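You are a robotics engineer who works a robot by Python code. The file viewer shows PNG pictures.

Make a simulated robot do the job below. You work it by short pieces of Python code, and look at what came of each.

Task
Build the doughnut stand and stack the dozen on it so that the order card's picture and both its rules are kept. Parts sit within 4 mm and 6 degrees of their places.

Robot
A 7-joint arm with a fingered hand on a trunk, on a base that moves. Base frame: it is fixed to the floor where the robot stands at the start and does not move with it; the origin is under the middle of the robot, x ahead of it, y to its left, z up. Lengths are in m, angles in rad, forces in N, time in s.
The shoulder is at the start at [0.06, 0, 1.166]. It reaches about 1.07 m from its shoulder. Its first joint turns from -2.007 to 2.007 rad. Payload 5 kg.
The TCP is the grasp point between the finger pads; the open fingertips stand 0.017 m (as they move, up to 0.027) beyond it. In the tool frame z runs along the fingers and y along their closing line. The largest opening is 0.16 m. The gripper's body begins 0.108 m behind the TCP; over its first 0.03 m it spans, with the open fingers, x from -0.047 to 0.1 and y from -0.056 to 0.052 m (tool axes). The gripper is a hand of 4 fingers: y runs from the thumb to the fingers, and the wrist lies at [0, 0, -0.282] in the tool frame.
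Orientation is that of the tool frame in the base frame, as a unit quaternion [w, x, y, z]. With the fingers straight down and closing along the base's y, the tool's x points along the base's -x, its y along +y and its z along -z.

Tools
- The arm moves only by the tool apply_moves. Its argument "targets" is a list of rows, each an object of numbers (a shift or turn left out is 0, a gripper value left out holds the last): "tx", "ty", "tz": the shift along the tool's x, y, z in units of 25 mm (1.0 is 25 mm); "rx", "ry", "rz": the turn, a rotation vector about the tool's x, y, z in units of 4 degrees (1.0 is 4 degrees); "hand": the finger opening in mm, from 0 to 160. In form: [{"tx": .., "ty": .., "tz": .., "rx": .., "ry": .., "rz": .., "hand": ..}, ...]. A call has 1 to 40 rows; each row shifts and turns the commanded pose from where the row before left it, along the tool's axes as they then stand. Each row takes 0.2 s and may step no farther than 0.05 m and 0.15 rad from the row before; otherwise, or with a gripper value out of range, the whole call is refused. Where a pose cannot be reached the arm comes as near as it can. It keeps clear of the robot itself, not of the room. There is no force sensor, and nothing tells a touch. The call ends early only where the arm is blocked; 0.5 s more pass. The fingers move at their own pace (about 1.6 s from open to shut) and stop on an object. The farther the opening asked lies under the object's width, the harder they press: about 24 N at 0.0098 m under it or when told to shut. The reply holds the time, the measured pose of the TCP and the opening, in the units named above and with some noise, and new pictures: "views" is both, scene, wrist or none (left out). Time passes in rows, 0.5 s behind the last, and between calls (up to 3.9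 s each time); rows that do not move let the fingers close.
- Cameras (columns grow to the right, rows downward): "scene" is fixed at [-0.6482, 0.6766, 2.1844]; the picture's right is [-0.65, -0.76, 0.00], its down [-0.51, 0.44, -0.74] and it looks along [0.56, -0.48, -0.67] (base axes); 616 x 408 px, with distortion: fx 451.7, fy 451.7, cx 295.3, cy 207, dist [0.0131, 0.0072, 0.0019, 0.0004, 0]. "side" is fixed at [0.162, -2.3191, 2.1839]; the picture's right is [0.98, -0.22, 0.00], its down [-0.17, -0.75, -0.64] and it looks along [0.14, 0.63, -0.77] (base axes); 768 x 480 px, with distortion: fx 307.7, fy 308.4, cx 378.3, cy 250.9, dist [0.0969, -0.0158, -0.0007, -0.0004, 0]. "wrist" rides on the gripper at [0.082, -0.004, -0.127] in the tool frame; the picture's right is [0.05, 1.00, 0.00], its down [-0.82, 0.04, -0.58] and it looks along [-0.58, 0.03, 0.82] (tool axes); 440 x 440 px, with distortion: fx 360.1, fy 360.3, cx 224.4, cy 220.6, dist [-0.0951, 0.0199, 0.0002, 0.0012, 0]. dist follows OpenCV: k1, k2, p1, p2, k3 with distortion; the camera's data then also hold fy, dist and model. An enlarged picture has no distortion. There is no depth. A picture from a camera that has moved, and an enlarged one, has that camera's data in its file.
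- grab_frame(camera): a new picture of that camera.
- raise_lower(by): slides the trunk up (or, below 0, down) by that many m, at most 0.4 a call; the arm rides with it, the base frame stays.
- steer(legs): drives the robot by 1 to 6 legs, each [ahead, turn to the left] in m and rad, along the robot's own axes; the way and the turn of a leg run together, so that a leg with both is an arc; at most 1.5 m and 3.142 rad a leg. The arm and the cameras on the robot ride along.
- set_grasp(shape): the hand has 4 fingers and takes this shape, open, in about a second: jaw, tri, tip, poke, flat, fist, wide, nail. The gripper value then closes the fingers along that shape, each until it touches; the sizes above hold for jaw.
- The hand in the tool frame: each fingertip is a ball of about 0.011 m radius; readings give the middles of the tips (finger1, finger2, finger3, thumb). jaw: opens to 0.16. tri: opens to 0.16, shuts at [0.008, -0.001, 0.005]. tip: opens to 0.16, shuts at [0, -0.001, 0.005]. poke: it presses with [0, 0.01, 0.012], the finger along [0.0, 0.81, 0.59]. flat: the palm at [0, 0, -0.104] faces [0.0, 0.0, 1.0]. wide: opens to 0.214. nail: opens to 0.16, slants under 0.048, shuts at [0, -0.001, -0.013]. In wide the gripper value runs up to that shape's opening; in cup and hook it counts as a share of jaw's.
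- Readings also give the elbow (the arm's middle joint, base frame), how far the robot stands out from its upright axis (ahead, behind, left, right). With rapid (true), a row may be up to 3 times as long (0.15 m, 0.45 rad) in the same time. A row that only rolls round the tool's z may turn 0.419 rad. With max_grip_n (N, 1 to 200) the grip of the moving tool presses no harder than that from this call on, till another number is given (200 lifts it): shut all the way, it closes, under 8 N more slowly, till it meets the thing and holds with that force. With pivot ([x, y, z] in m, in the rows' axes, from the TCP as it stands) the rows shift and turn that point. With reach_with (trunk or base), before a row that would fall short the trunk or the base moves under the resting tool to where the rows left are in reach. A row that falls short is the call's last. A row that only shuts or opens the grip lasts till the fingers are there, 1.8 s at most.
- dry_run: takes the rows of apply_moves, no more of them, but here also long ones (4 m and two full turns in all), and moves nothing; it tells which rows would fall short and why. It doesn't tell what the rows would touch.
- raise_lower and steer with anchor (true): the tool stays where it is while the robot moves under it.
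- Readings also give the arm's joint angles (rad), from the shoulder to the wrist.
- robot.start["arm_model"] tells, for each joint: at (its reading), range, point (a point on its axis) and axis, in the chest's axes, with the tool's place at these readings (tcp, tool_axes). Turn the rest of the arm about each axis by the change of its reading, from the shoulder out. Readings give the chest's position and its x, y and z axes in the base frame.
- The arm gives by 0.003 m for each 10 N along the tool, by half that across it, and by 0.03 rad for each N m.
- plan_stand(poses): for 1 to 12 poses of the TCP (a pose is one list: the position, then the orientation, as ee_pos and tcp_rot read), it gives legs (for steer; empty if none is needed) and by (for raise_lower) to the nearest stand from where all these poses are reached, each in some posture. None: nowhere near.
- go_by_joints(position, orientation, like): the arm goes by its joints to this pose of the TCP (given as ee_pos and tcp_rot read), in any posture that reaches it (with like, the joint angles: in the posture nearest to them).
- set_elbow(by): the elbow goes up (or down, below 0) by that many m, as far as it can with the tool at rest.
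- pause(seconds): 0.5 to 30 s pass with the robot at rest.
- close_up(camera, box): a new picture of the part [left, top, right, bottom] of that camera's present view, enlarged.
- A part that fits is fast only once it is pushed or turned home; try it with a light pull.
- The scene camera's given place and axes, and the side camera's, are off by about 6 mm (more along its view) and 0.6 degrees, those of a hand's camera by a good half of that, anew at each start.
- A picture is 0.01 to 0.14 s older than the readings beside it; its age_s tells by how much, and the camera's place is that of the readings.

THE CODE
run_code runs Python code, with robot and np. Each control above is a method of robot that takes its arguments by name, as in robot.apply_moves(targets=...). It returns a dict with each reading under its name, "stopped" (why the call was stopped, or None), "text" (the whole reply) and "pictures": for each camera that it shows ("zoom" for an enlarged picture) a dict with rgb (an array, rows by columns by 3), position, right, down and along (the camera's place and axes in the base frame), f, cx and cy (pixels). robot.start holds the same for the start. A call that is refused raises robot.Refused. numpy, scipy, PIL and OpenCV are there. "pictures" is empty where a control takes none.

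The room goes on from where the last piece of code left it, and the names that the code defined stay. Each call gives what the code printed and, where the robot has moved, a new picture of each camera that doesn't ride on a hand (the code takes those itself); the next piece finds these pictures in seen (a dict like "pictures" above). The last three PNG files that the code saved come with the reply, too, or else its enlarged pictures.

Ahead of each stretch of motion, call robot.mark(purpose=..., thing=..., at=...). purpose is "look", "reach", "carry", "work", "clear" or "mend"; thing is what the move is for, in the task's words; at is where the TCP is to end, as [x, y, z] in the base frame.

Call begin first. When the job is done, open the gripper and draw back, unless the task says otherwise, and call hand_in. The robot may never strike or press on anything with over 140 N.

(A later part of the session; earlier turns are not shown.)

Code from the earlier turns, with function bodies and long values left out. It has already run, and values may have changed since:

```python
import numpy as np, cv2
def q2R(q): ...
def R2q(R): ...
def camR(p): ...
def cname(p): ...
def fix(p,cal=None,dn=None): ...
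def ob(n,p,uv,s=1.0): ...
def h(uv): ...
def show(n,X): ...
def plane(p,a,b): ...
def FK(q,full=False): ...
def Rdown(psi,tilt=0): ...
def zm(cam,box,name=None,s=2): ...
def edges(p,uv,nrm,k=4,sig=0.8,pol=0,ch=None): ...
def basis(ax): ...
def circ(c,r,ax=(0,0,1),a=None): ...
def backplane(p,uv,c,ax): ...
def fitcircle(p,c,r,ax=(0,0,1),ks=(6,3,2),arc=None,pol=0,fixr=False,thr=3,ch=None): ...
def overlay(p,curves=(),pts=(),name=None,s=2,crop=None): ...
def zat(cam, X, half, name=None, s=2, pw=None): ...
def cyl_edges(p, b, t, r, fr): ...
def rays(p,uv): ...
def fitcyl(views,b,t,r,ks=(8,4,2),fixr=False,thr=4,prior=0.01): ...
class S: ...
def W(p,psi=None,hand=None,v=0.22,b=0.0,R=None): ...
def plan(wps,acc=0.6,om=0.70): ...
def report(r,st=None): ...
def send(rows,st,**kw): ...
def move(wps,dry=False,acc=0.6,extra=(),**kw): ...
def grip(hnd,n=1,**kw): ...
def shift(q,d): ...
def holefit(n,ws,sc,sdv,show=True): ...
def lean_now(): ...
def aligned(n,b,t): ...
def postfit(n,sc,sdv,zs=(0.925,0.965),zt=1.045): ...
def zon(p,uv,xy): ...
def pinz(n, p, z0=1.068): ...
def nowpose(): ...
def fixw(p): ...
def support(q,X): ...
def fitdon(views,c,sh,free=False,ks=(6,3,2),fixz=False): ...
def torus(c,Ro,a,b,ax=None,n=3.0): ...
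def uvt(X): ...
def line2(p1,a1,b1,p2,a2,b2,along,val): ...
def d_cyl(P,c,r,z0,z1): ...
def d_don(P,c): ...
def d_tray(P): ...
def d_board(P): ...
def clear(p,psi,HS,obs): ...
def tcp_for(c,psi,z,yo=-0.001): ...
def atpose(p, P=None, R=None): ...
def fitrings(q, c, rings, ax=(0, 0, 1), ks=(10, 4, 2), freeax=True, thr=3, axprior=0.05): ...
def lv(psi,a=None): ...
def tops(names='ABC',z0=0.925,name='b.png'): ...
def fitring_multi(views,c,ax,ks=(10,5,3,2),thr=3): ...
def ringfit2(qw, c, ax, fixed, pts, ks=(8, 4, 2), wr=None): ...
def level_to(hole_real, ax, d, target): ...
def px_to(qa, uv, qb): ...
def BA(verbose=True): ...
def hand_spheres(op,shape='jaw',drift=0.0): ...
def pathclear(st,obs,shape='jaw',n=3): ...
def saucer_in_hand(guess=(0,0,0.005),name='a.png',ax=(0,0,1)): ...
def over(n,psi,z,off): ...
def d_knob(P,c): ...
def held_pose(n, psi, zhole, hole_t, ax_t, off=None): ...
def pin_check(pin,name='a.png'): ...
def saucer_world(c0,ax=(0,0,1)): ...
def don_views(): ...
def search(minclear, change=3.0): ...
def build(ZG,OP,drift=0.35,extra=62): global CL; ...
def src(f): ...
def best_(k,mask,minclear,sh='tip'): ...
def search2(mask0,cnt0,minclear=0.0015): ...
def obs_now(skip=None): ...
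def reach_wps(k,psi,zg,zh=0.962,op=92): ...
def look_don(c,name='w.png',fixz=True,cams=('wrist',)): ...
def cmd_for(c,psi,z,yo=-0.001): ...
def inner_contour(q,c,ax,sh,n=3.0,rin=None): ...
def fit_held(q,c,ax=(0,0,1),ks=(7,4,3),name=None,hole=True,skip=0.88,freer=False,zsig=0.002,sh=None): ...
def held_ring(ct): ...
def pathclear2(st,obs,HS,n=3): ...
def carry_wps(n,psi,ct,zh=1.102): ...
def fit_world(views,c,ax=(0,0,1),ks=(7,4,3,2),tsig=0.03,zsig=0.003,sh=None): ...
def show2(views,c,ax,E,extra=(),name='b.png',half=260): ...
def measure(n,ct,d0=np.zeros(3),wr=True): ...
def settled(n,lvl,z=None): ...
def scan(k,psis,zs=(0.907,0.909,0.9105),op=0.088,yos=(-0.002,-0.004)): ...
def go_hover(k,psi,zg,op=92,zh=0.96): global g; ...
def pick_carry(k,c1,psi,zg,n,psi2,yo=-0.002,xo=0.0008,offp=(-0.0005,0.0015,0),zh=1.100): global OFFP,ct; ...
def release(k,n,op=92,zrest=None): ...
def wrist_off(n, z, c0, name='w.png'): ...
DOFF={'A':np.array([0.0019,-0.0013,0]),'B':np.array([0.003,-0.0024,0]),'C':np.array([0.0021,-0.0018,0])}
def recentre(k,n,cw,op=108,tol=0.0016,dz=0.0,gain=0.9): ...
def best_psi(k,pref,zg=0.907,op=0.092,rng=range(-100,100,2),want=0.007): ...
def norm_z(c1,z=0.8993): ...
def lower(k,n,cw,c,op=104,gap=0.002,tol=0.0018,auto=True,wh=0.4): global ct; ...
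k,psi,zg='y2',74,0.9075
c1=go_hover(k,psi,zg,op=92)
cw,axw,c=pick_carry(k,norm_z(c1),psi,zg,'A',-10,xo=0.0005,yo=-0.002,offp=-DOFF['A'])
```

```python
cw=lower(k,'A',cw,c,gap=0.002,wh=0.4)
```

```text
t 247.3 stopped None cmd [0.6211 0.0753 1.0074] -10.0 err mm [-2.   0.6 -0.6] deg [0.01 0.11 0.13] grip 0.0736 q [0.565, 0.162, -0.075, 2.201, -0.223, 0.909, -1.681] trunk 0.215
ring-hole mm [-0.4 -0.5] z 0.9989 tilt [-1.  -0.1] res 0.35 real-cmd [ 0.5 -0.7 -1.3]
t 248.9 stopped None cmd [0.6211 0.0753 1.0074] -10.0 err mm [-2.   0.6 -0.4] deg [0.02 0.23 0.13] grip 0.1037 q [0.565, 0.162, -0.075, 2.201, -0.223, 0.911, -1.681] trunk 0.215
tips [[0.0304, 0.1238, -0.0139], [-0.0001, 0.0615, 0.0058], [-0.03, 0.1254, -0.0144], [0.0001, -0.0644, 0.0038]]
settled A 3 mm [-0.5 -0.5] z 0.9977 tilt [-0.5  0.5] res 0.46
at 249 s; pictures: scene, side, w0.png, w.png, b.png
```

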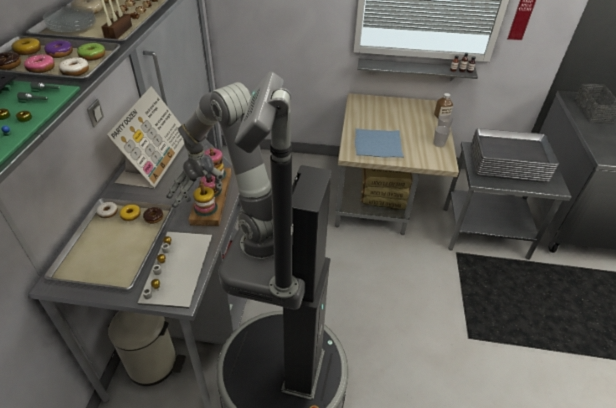

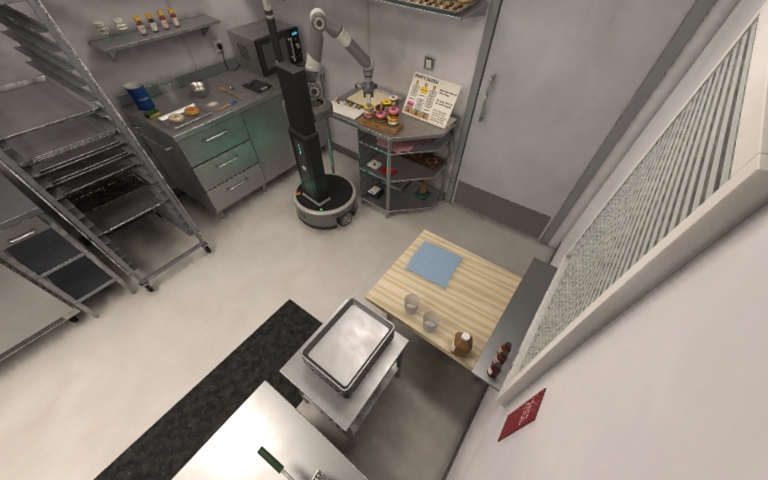

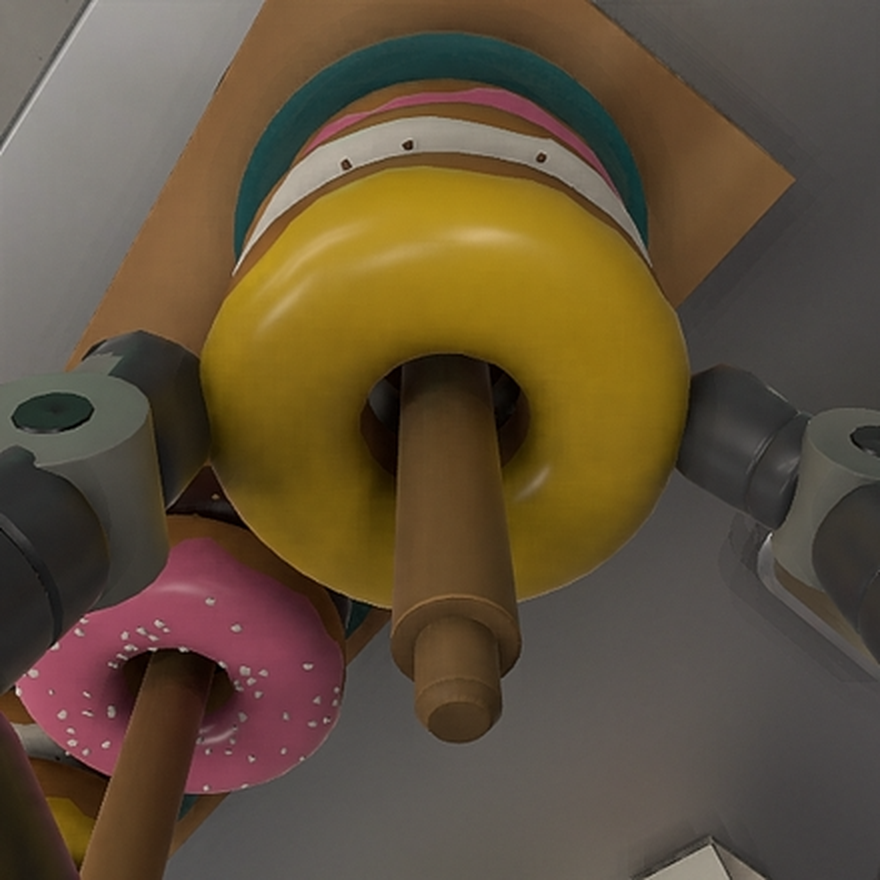

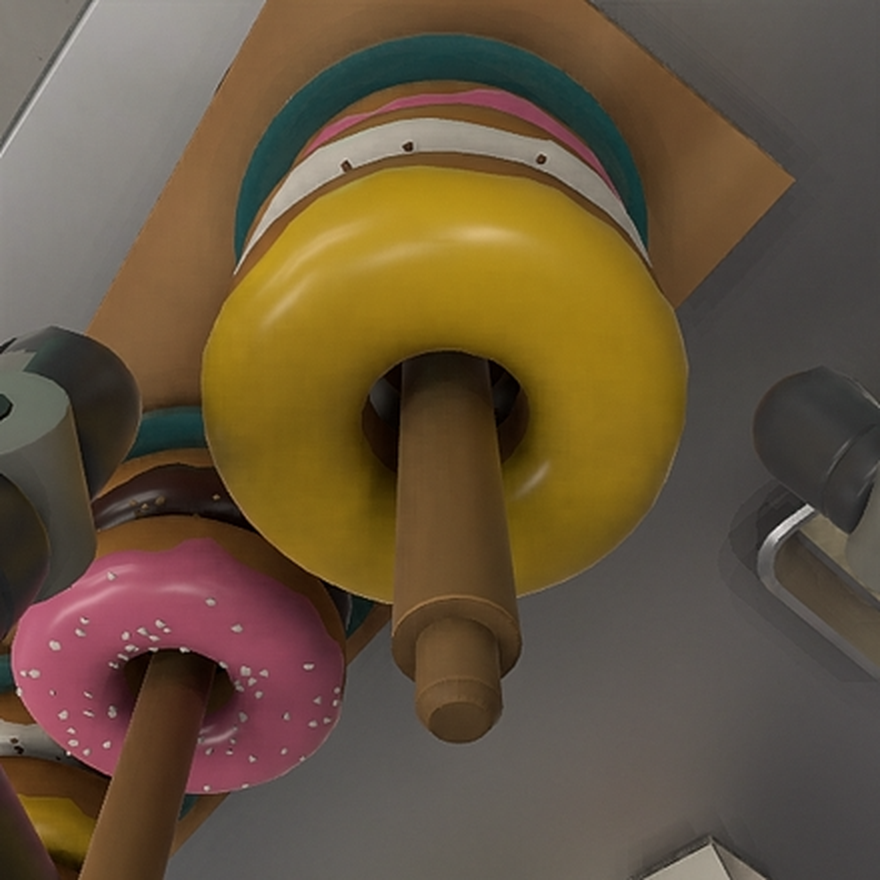

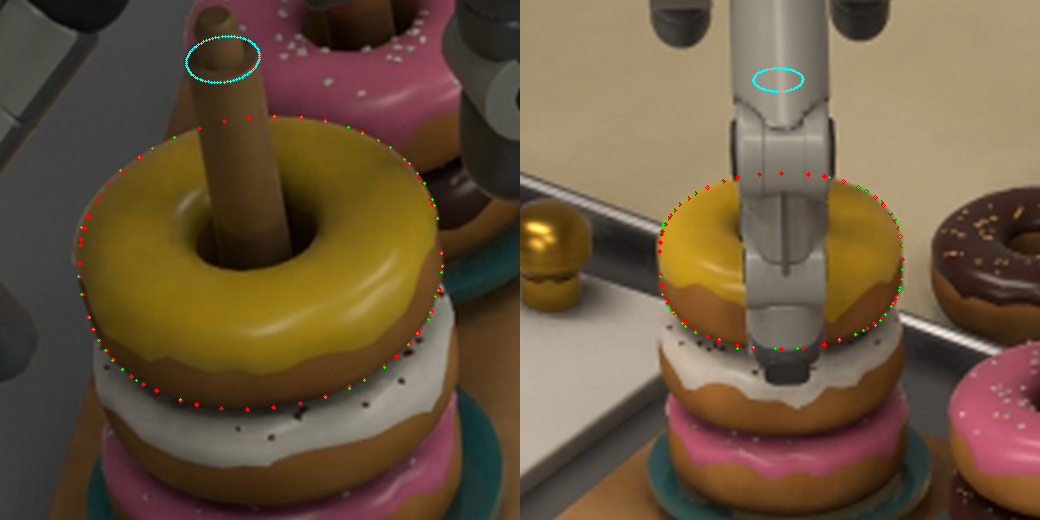

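```python
DOFF['A']=np.array([0.0008,-0.0004,0])
scan('w1',range(76,90,2),zs=(0.9085,),op=0.088,yos=(-0.002,-0.003))
k,psi,zg='w1',81.5,0.9085
c1=go_hover(k,psi,zg,op=88)
```

```text
0.9085 -0.002 76:2.4tr/7.3tr 78:3.4tr/8.1tr 80:4.4tr/9.0tr 82:5.0tr/8.9tr 84:3.8tr/7.8tr 86:2.6tr/6.8tr 88:1.5tr/3.6y1
0.9085 -0.003 76:3.1tr/7.9tr 78:4.1tr/8.8tr 80:5.1tr/9.6tr 82:5.5tr/9.4tr 84:4.4tr/8.4tr 86:3.2tr/7.4tr 88:2.1tr/4.3y1
18 rows, clear (0.025281523962169858, 'wall') (0.0403940211289262, 'p')
t 253.0 stopped None cmd [0.9007 0.3825 0.96  ] 81.5 err mm [-1.   0.1 -1.7] deg [ 0.    0.   -0.26] grip 0.0881 q [0.288, 1.082, 0.223, 0.789, -0.654, 1.532, -2.951] trunk 0.215
[[0.0304, 0.1238, -0.0139], [0.0002, 0.0539, 0.0061], [-0.0297, 0.1197, -0.0106], [0.0002, -0.0573, 0.0041]]
seen (cmd frame) [0.9009 0.3807 0.898 ] vs map [ 1.1 -0.6  0. ] tilt [ 1.3 -0.2] res 0.52 in tool [ 1.7 -0.4 62. ]
at 253 s; pictures: scene, side, w.png
```

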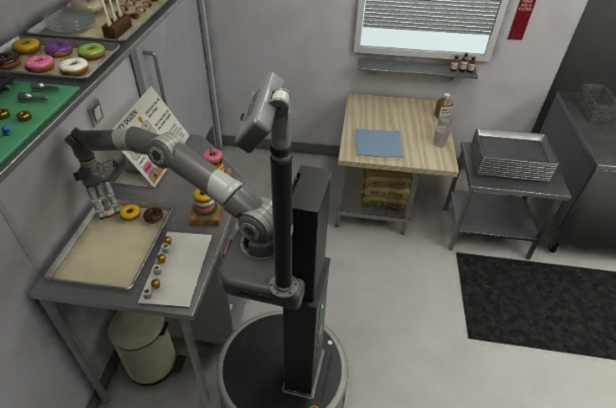

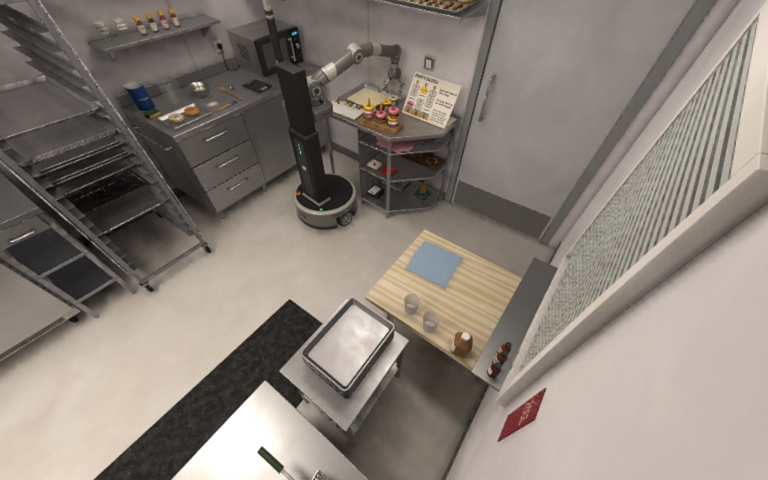

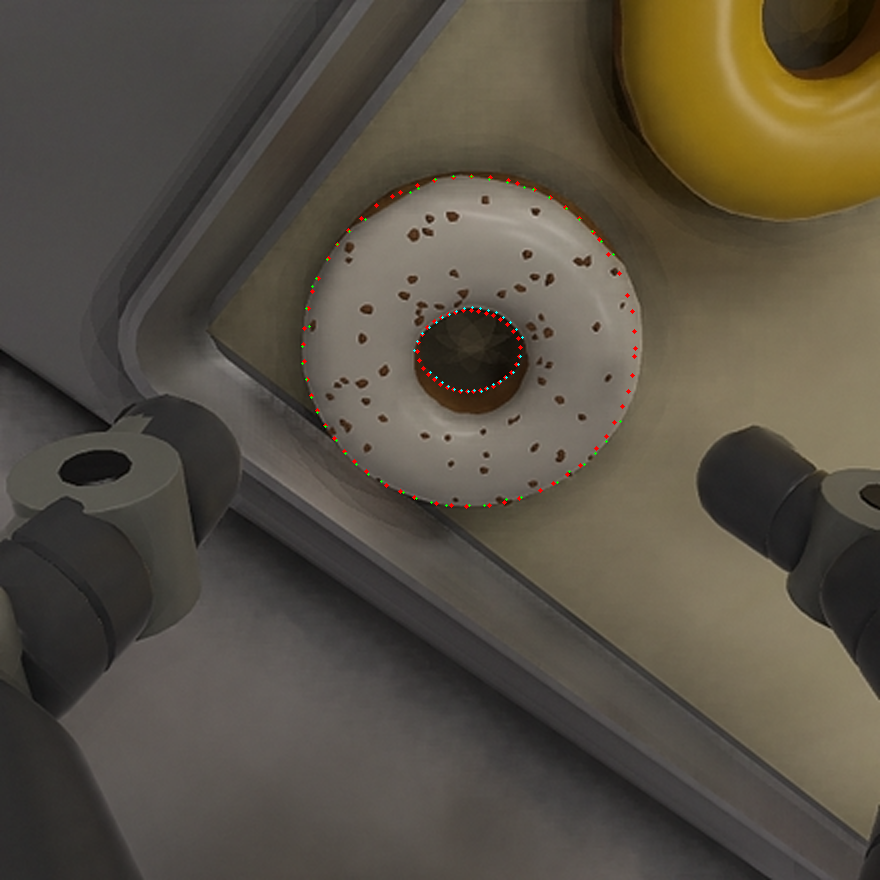

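```python
cw,axw,c=pick_carry(k,norm_z(c1),psi,0.909,'B',-30,xo=0.0,yo=-0.0025,offp=-DOFF['B']+[0.0004,-0.0006,0])
```

```text
20 carry rows, clear (0.0127, 'postB')
t 255.2 stopped None cmd [0.8983 0.3806 0.909 ] 81.5 err mm [-1.6  1.3 -1.4] deg [0.09 0.07 0.39] grip 0.074 q [0.298, 1.126, 0.234, 0.84, -0.632, 1.417, -2.904] trunk 0.215
[[0.03, 0.1207, -0.012], [0.0, 0.0462, 0.0071], [-0.0292, 0.1175, -0.0085], [0.0002, -0.0514, 0.0041]]
t 259.6 stopped None cmd [0.6991 0.0028 1.102 ] -30.0 err mm [-0.5 -0.1 -0.4] deg [-0.11  0.03  0.23] grip 0.0731 q [0.616, 0.232, -0.185, 1.831, -0.311, 1.276, -1.613] trunk 0.215
[[0.0302, 0.1019, 0.0022], [-0.0009, 0.0456, 0.0064], [-0.0305, 0.1014, 0.0017], [-0.001, -0.0503, 0.0043]]
tool c [ 0.7 -0.8  8.9] ax deg [-0.9 -0.3] 0.47
ring-hole mm [-0.3  2.6] z 1.0914 tilt [-0.1  0.3] res 0.31 real-cmd [ 2.2 -0.  -1.7]
at 260 s; pictures: scene, side, w.png, b.png
```

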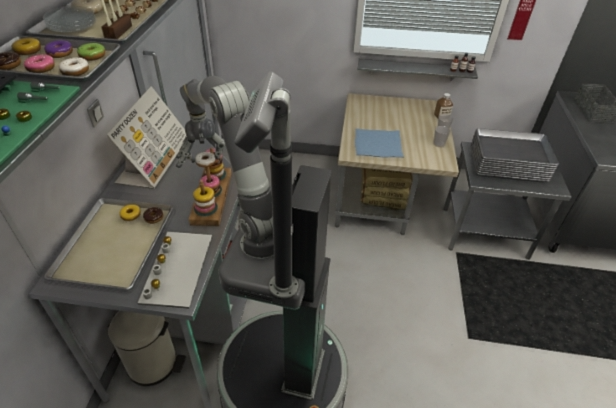

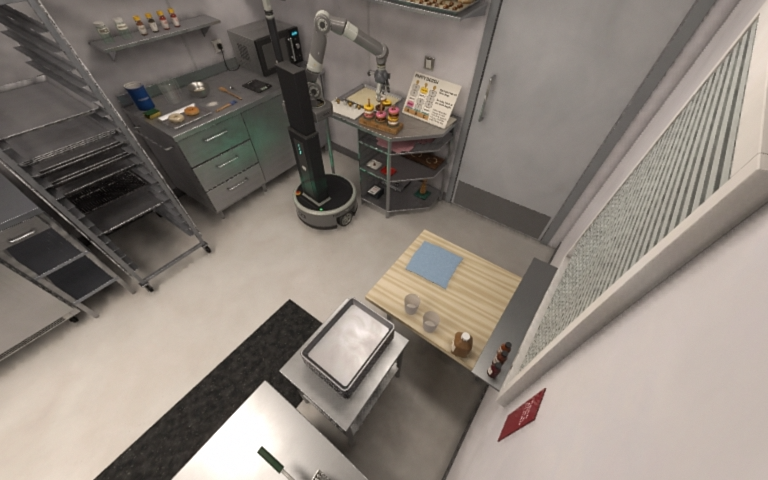

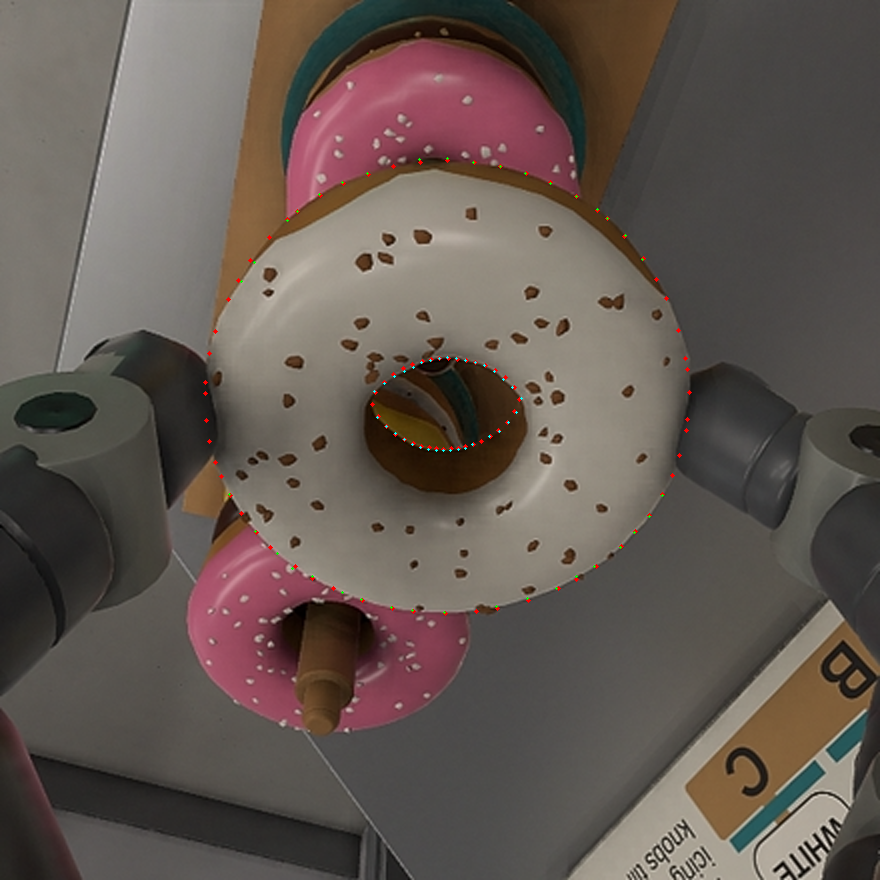

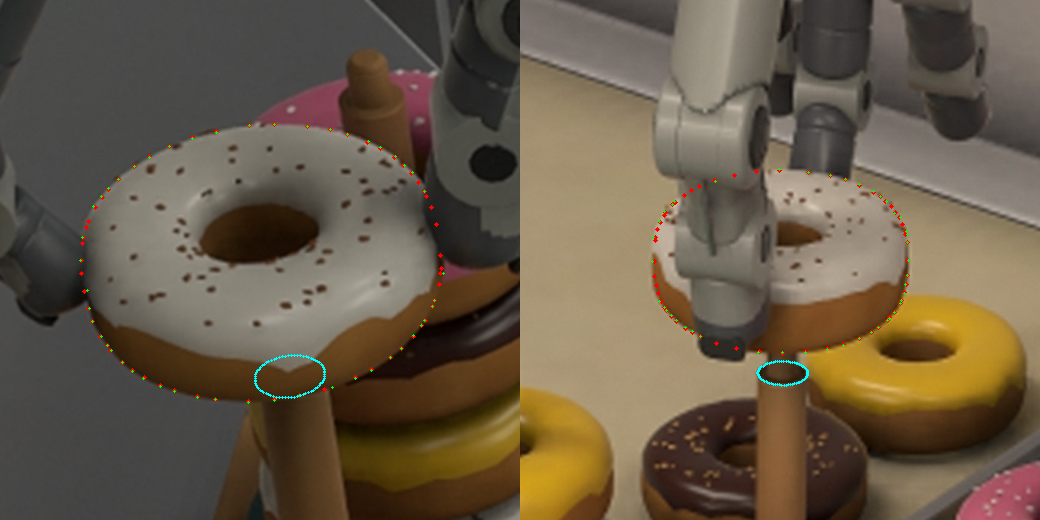

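```python
cw=lower(k,'B',cw,c,gap=0.002,wh=0.45)
```

```text
t 261.2 stopped None cmd [0.6989 0.0014 1.0085] -30.0 err mm [ 0.8 -0.4 -0.1] deg [-0.08  0.14  0.23] grip 0.0731 q [0.632, 0.353, -0.175, 1.932, -0.195, 1.012, -1.555] trunk 0.215
ring-hole mm [0.4 0.2] z 0.9984 tilt [0.5 0.6] res 0.35 real-cmd [ 3.1 -0.9 -1.2]
t 263.0 stopped None cmd [0.6989 0.0014 1.0085] -30.0 err mm [ 0.9 -0.4  0.4] deg [-0.11  0.03  0.23] grip 0.1032 q [0.632, 0.351, -0.175, 1.932, -0.195, 1.012, -1.555] trunk 0.215
tips [[0.0302, 0.1207, -0.0113], [0.0, 0.0618, 0.0061], [-0.0292, 0.1234, -0.0143], [0.0002, -0.0644, 0.0036]]
settled B 3 mm [0.2 0.1] z 0.9982 tilt [0.2 0.2] res 0.44
at 263 s; pictures: scene, side, w0.png, w.png, b.png
```

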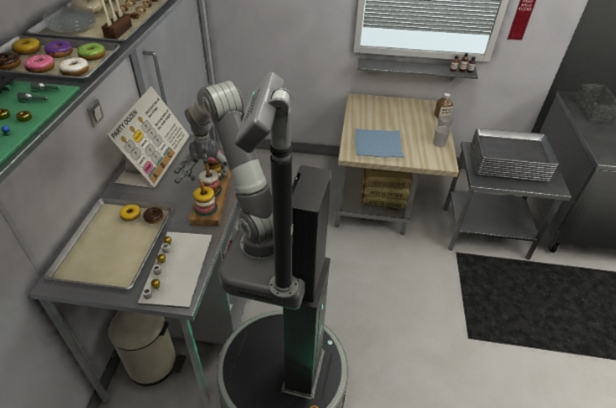

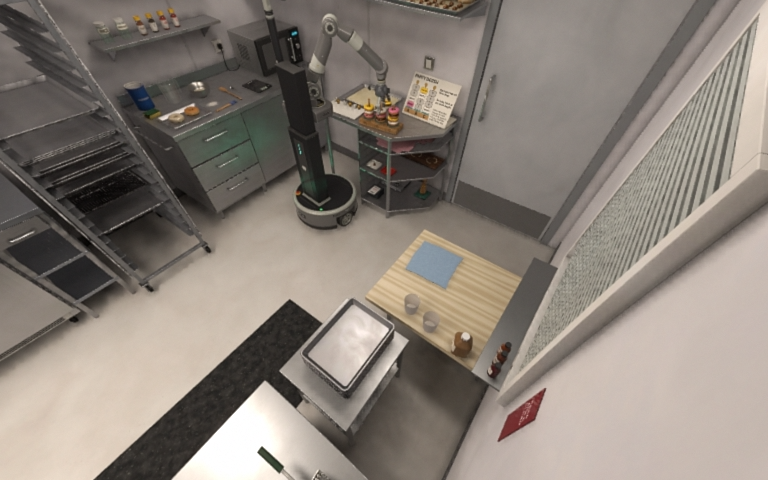

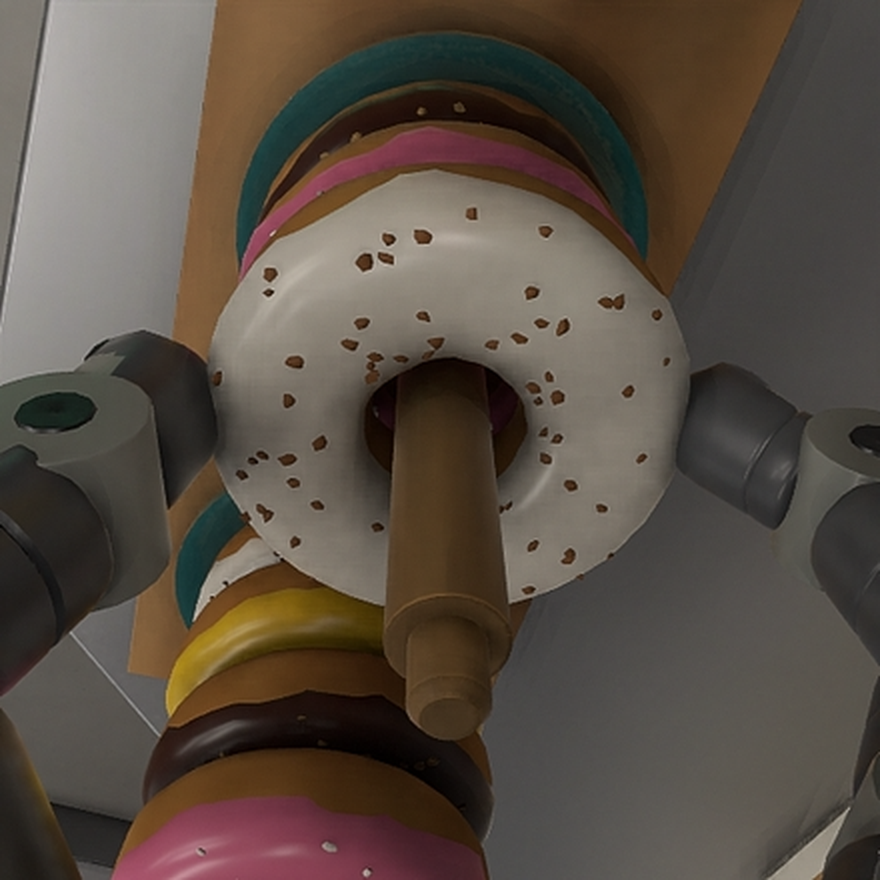

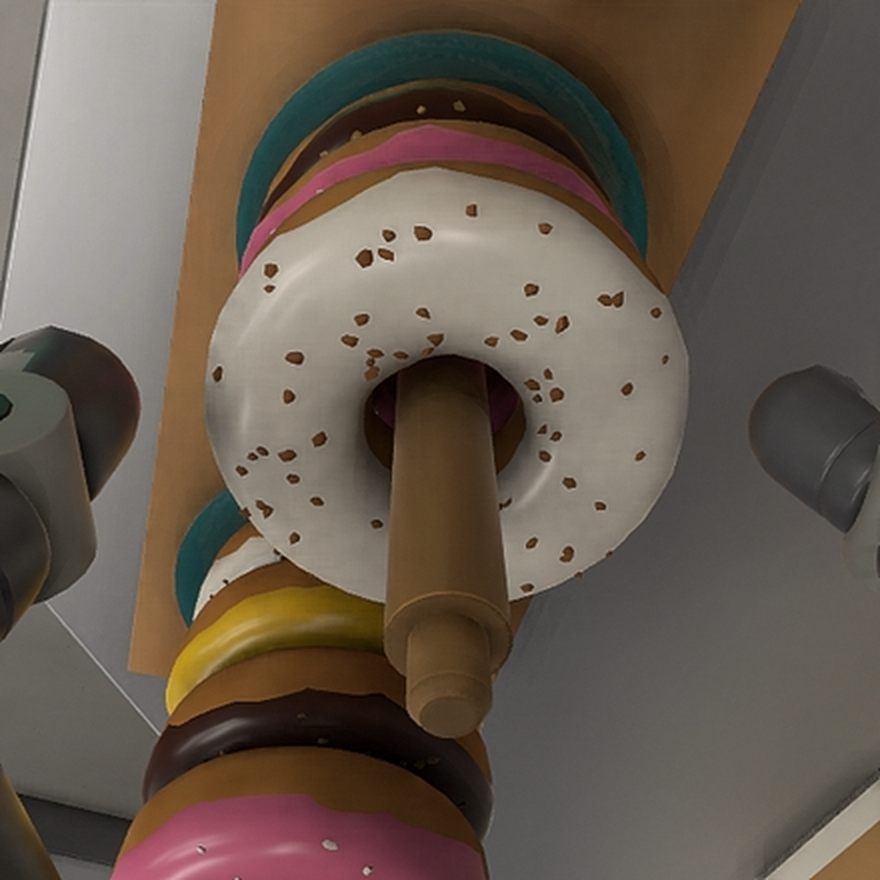

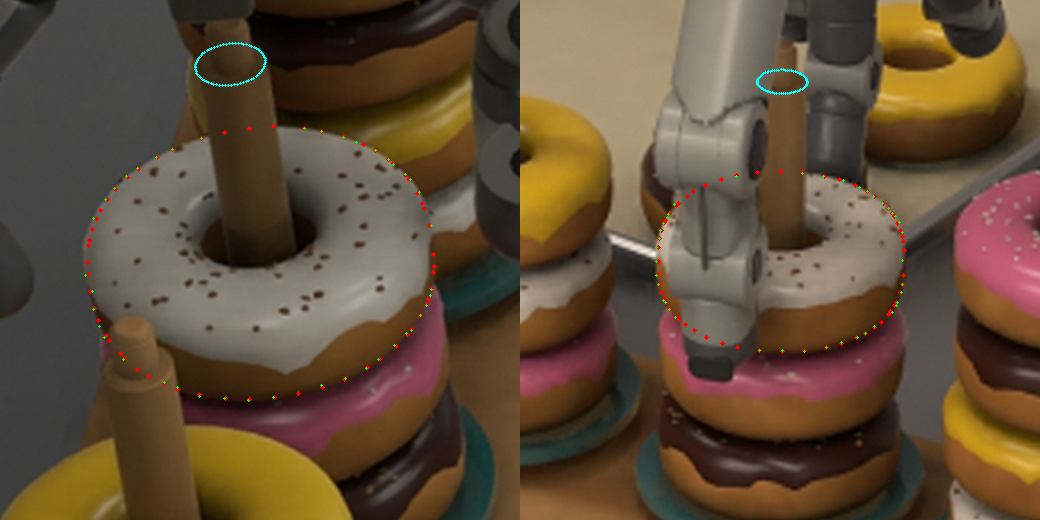

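```python
DOFF['B']=np.array([0.003,-0.0012,0]); DH=0.029
k,psi,zg='y1',-12,0.907
c1=go_hover(k,psi,zg,op=92)
```

```text
14 rows, clear (0.03699112371266855, 'y1') (0.02548113990551403, 'p')
t 266.2 stopped None cmd [0.8265 0.3178 0.96  ] -12.0 err mm [-1.5  0.2 -1.2] deg [ 0.01  0.11 -0.06] grip 0.0929 q [0.257, 0.778, 0.014, 1.346, -0.34, 1.197, -1.318] trunk 0.215
[[0.0301, 0.125, -0.0147], [0.0003, 0.0556, 0.0068], [-0.0305, 0.1252, -0.0153], [-0.0001, -0.0591, 0.0043]]
seen (cmd frame) [0.8238 0.3153 0.8981] vs map [-0.4 -0.5  0.1] tilt [-0.4  0.7] res 0.46 in tool [ 2.  -3.  61.9]
at 266 s; pictures: scene, side, w.png
```

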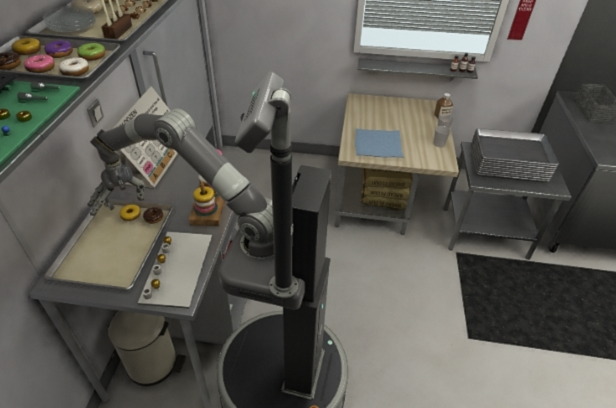

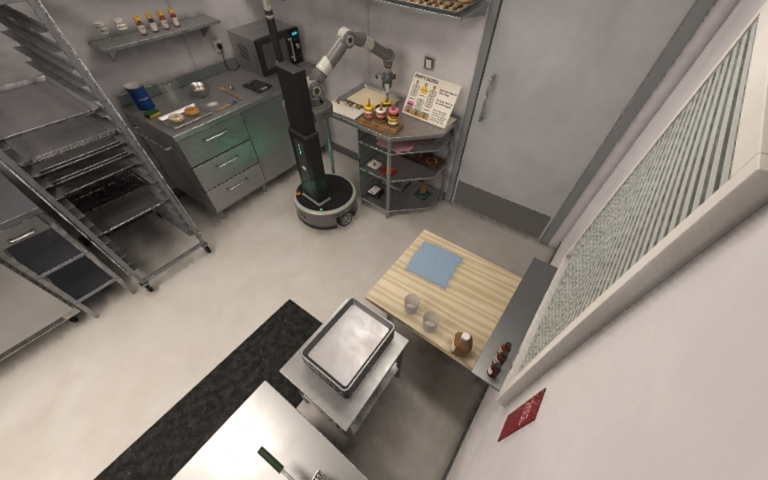

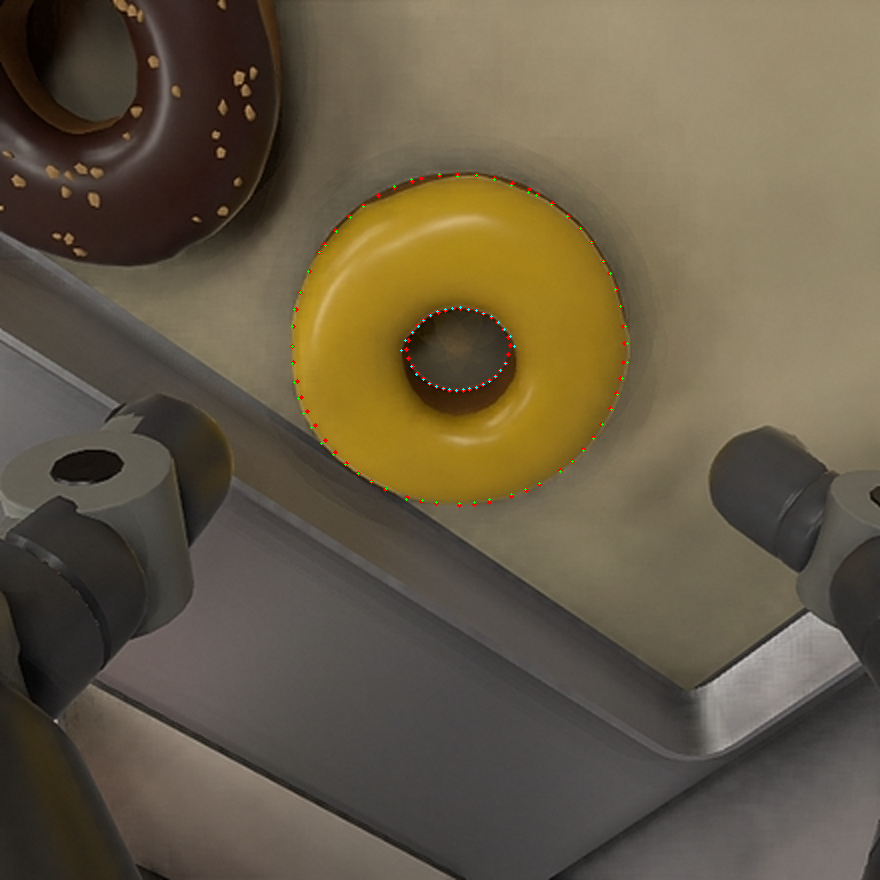

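```python
cw,axw,c=pick_carry(k,norm_z(c1),psi,0.9075,'B',-28,xo=0.0008,yo=-0.002,offp=-DOFF['B']+[0.0004,-0.001,0])
```

```text
14 carry rows, clear (0.0129, 'postB')
t 268.9 stopped None cmd [0.8245 0.3172 0.9075] -12.0 err mm [-0.1 -0.  -1. ] deg [ 0.    0.   -0.06] grip 0.0756 q [0.243, 0.84, -0.007, 1.379, -0.284, 1.082, -1.293] trunk 0.215
[[0.031, 0.115, -0.0063], [-0.0003, 0.0469, 0.0059], [-0.0304, 0.1147, -0.0068], [-0.0005, -0.0525, 0.0048]]
t 272.2 stopped None cmd [0.6992 0.0017 1.1005] -28.0 err mm [-0.7 -0.6 -0.4] deg [ 0.11 -0.03  0.12] grip 0.0755 q [0.613, 0.236, -0.197, 1.833, -0.3, 1.271, -1.655] trunk 0.215
[[0.0304, 0.0935, 0.005], [-0.0003, 0.0469, 0.0059], [-0.031, 0.097, 0.0035], [-0.0005, -0.0525, 0.0048]]
tool c [ 0.9 -1.7  8.4] ax deg [0.  0.7] 0.35
ring-hole mm [-0.8 -0.1] z 1.0915 tilt [-0.5 -0.1] res 0.21 real-cmd [ 2.2 -0.9 -0.6]
at 272 s; pictures: scene, side, w.png, b.png
```

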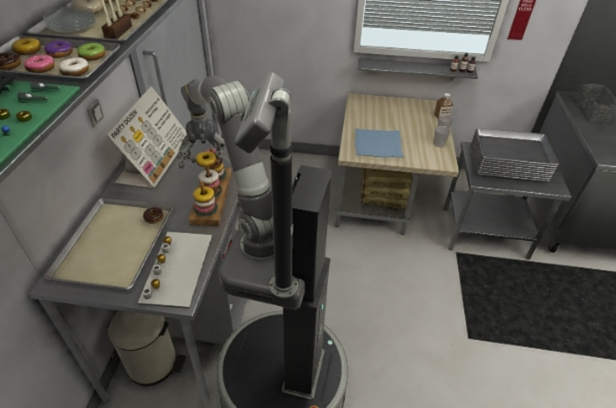

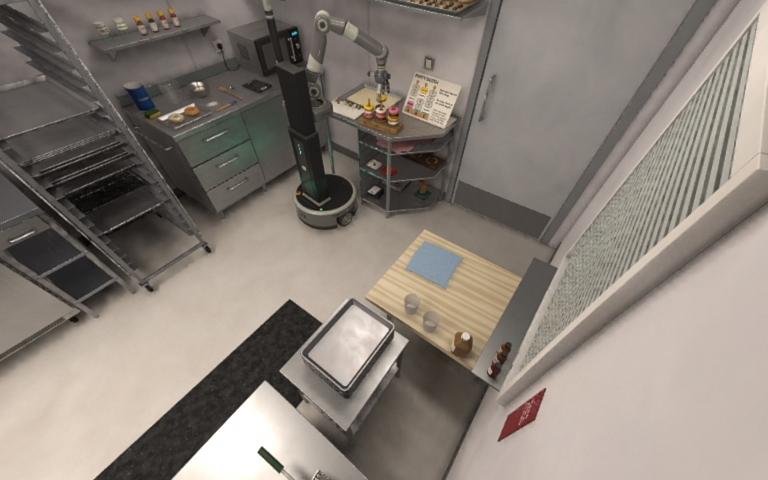

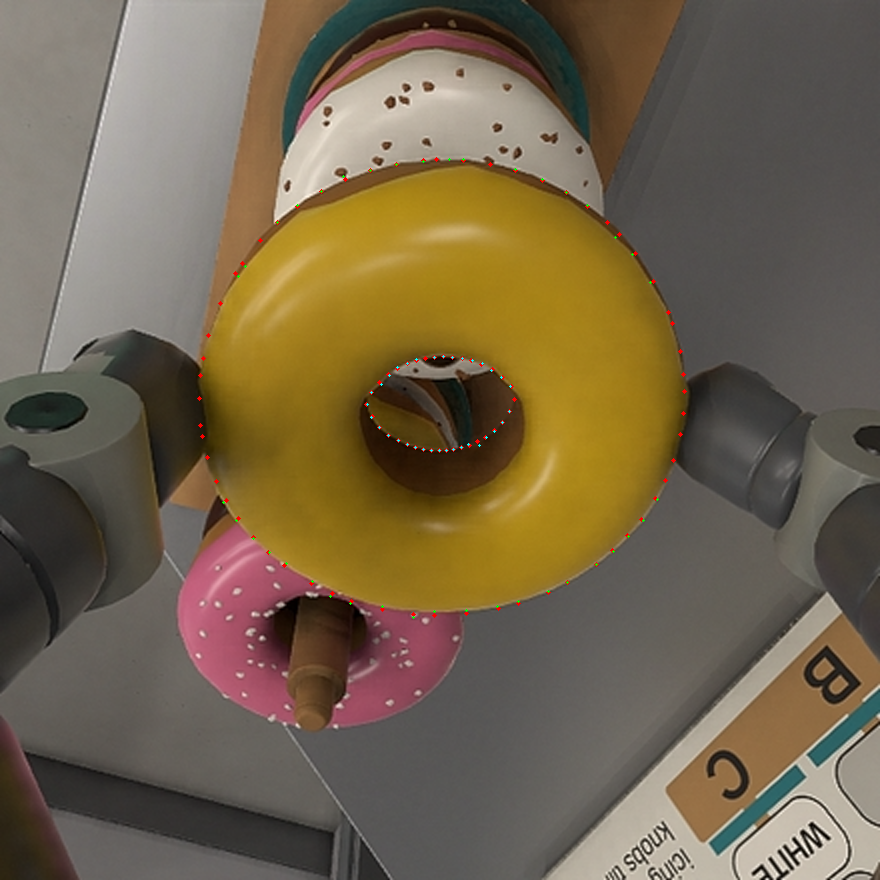

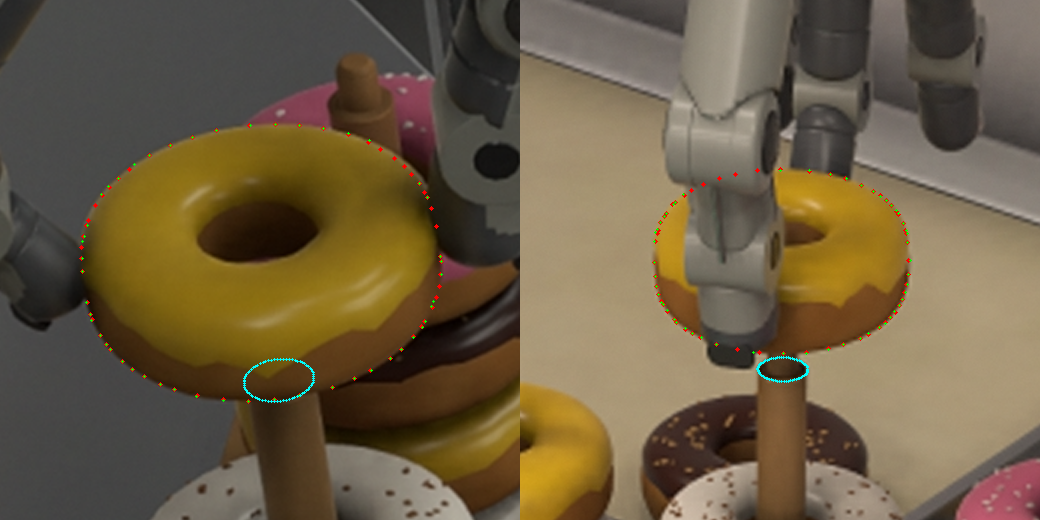

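```python
cw=lower(k,'B',cw,c,gap=0.001,wh=0.4)
```

```text
t 273.4 stopped None cmd [0.6995 0.002  1.0371] -28.0 err mm [ 0.4 -1.   0.2] deg [-0.11  0.03  0.09] grip 0.0755 q [0.62, 0.311, -0.19, 1.906, -0.223, 1.091, -1.611] trunk 0.215
ring-hole mm [-0.6 -0.5] z 1.0285 tilt [-0.6  0.2] res 0.33 real-cmd [ 2.1 -1.6 -0.2]
t 275.2 stopped None cmd [0.6995 0.002  1.0371] -28.0 err mm [ 0.5 -0.9  0.4] deg [-0.03 -0.11  0.09] grip 0.1045 q [0.62, 0.311, -0.19, 1.908, -0.223, 1.089, -1.611] trunk 0.215
tips [[0.03, 0.122, -0.0126], [-0.0003, 0.0613, 0.0074], [-0.0293, 0.1222, -0.0129], [0.0001, -0.0646, 0.0042]]
settled B 4 mm [-0.3 -0.3] z 1.0266 tilt [-0.7 -0.1] res 0.29
at 275 s; pictures: scene, side, w0.png, w.png, b.png
```

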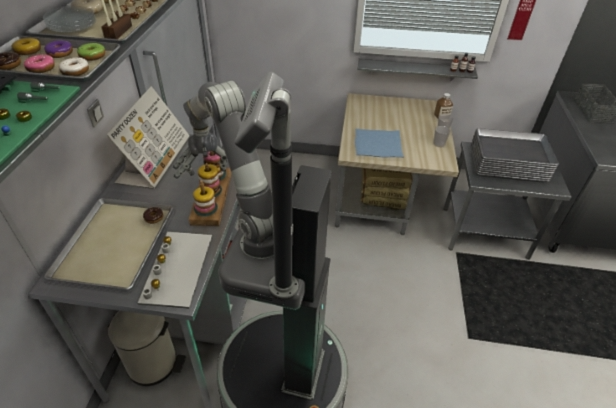

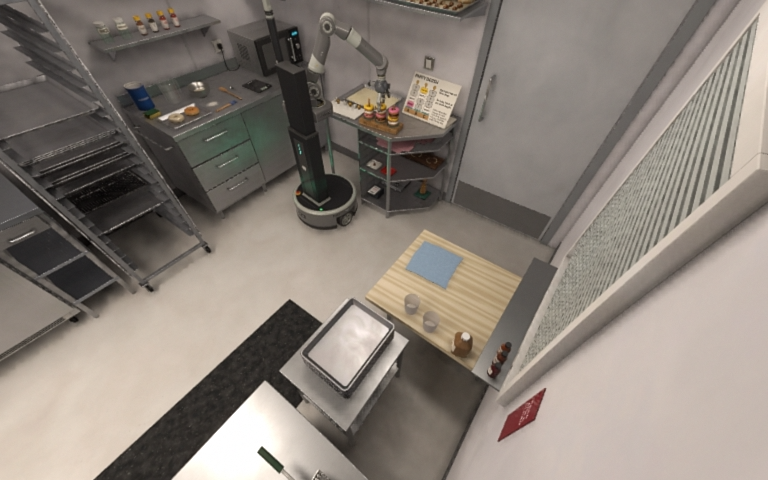

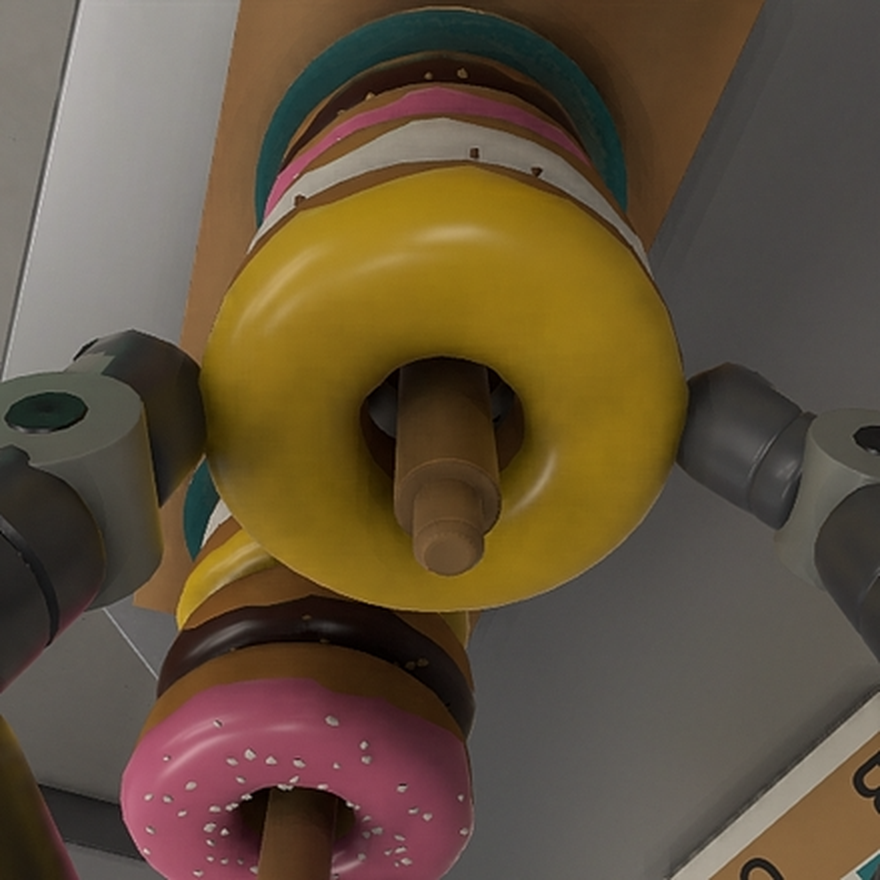

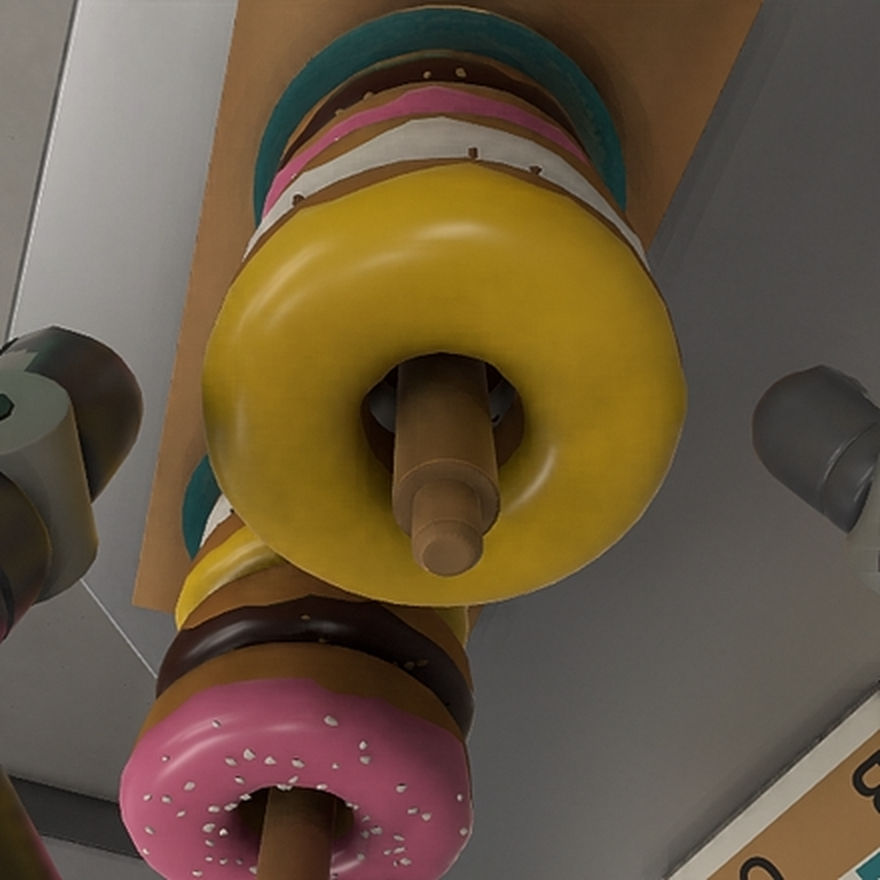

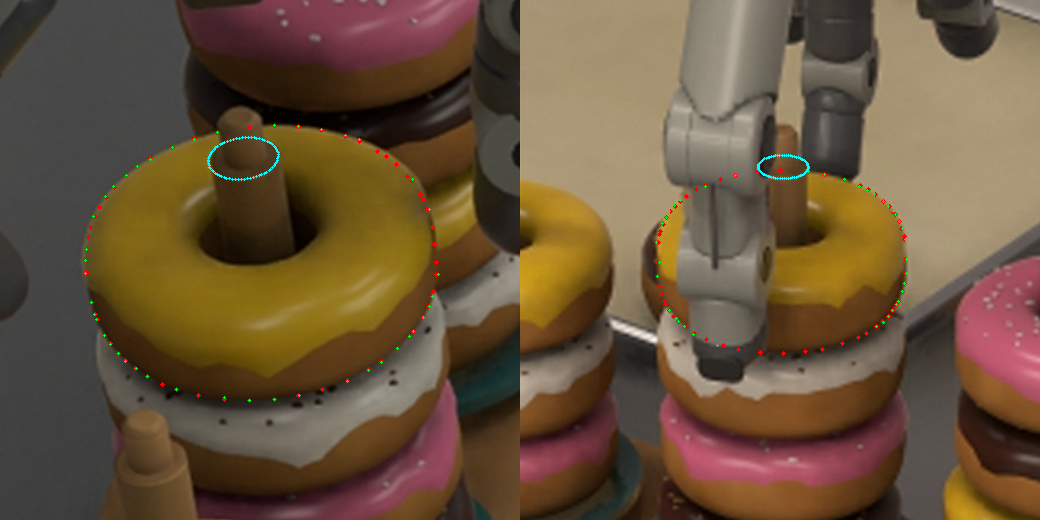

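```python
k,psi,zg='c1',-3,0.9085
c1=go_hover(k,psi,zg,op=88)
```

```text
12 rows, clear (0.03626955917239184, 'c1') (0.02160230221523385, 'p')
t 278.1 stopped None cmd [0.751  0.2521 0.96  ] -3.0 err mm [-0.4  0.7 -0.8] deg [-0.22  0.24 -0.09] grip 0.0885 q [0.319, 0.565, 0.016, 1.724, -0.279, 1.0, -1.475] trunk 0.215
[[0.03, 0.1255, -0.0149], [0.0005, 0.0545, 0.007], [-0.0296, 0.1233, -0.0126], [0.0001, -0.0571, 0.0036]]
seen (cmd frame) [0.747  0.2496 0.8981] vs map [-1.9 -0.5  0.1] tilt [-1.4 -0.6] res 0.44 in tool [ 3.9 -2.7 61.9]
at 278 s; pictures: scene, side, w.png
```

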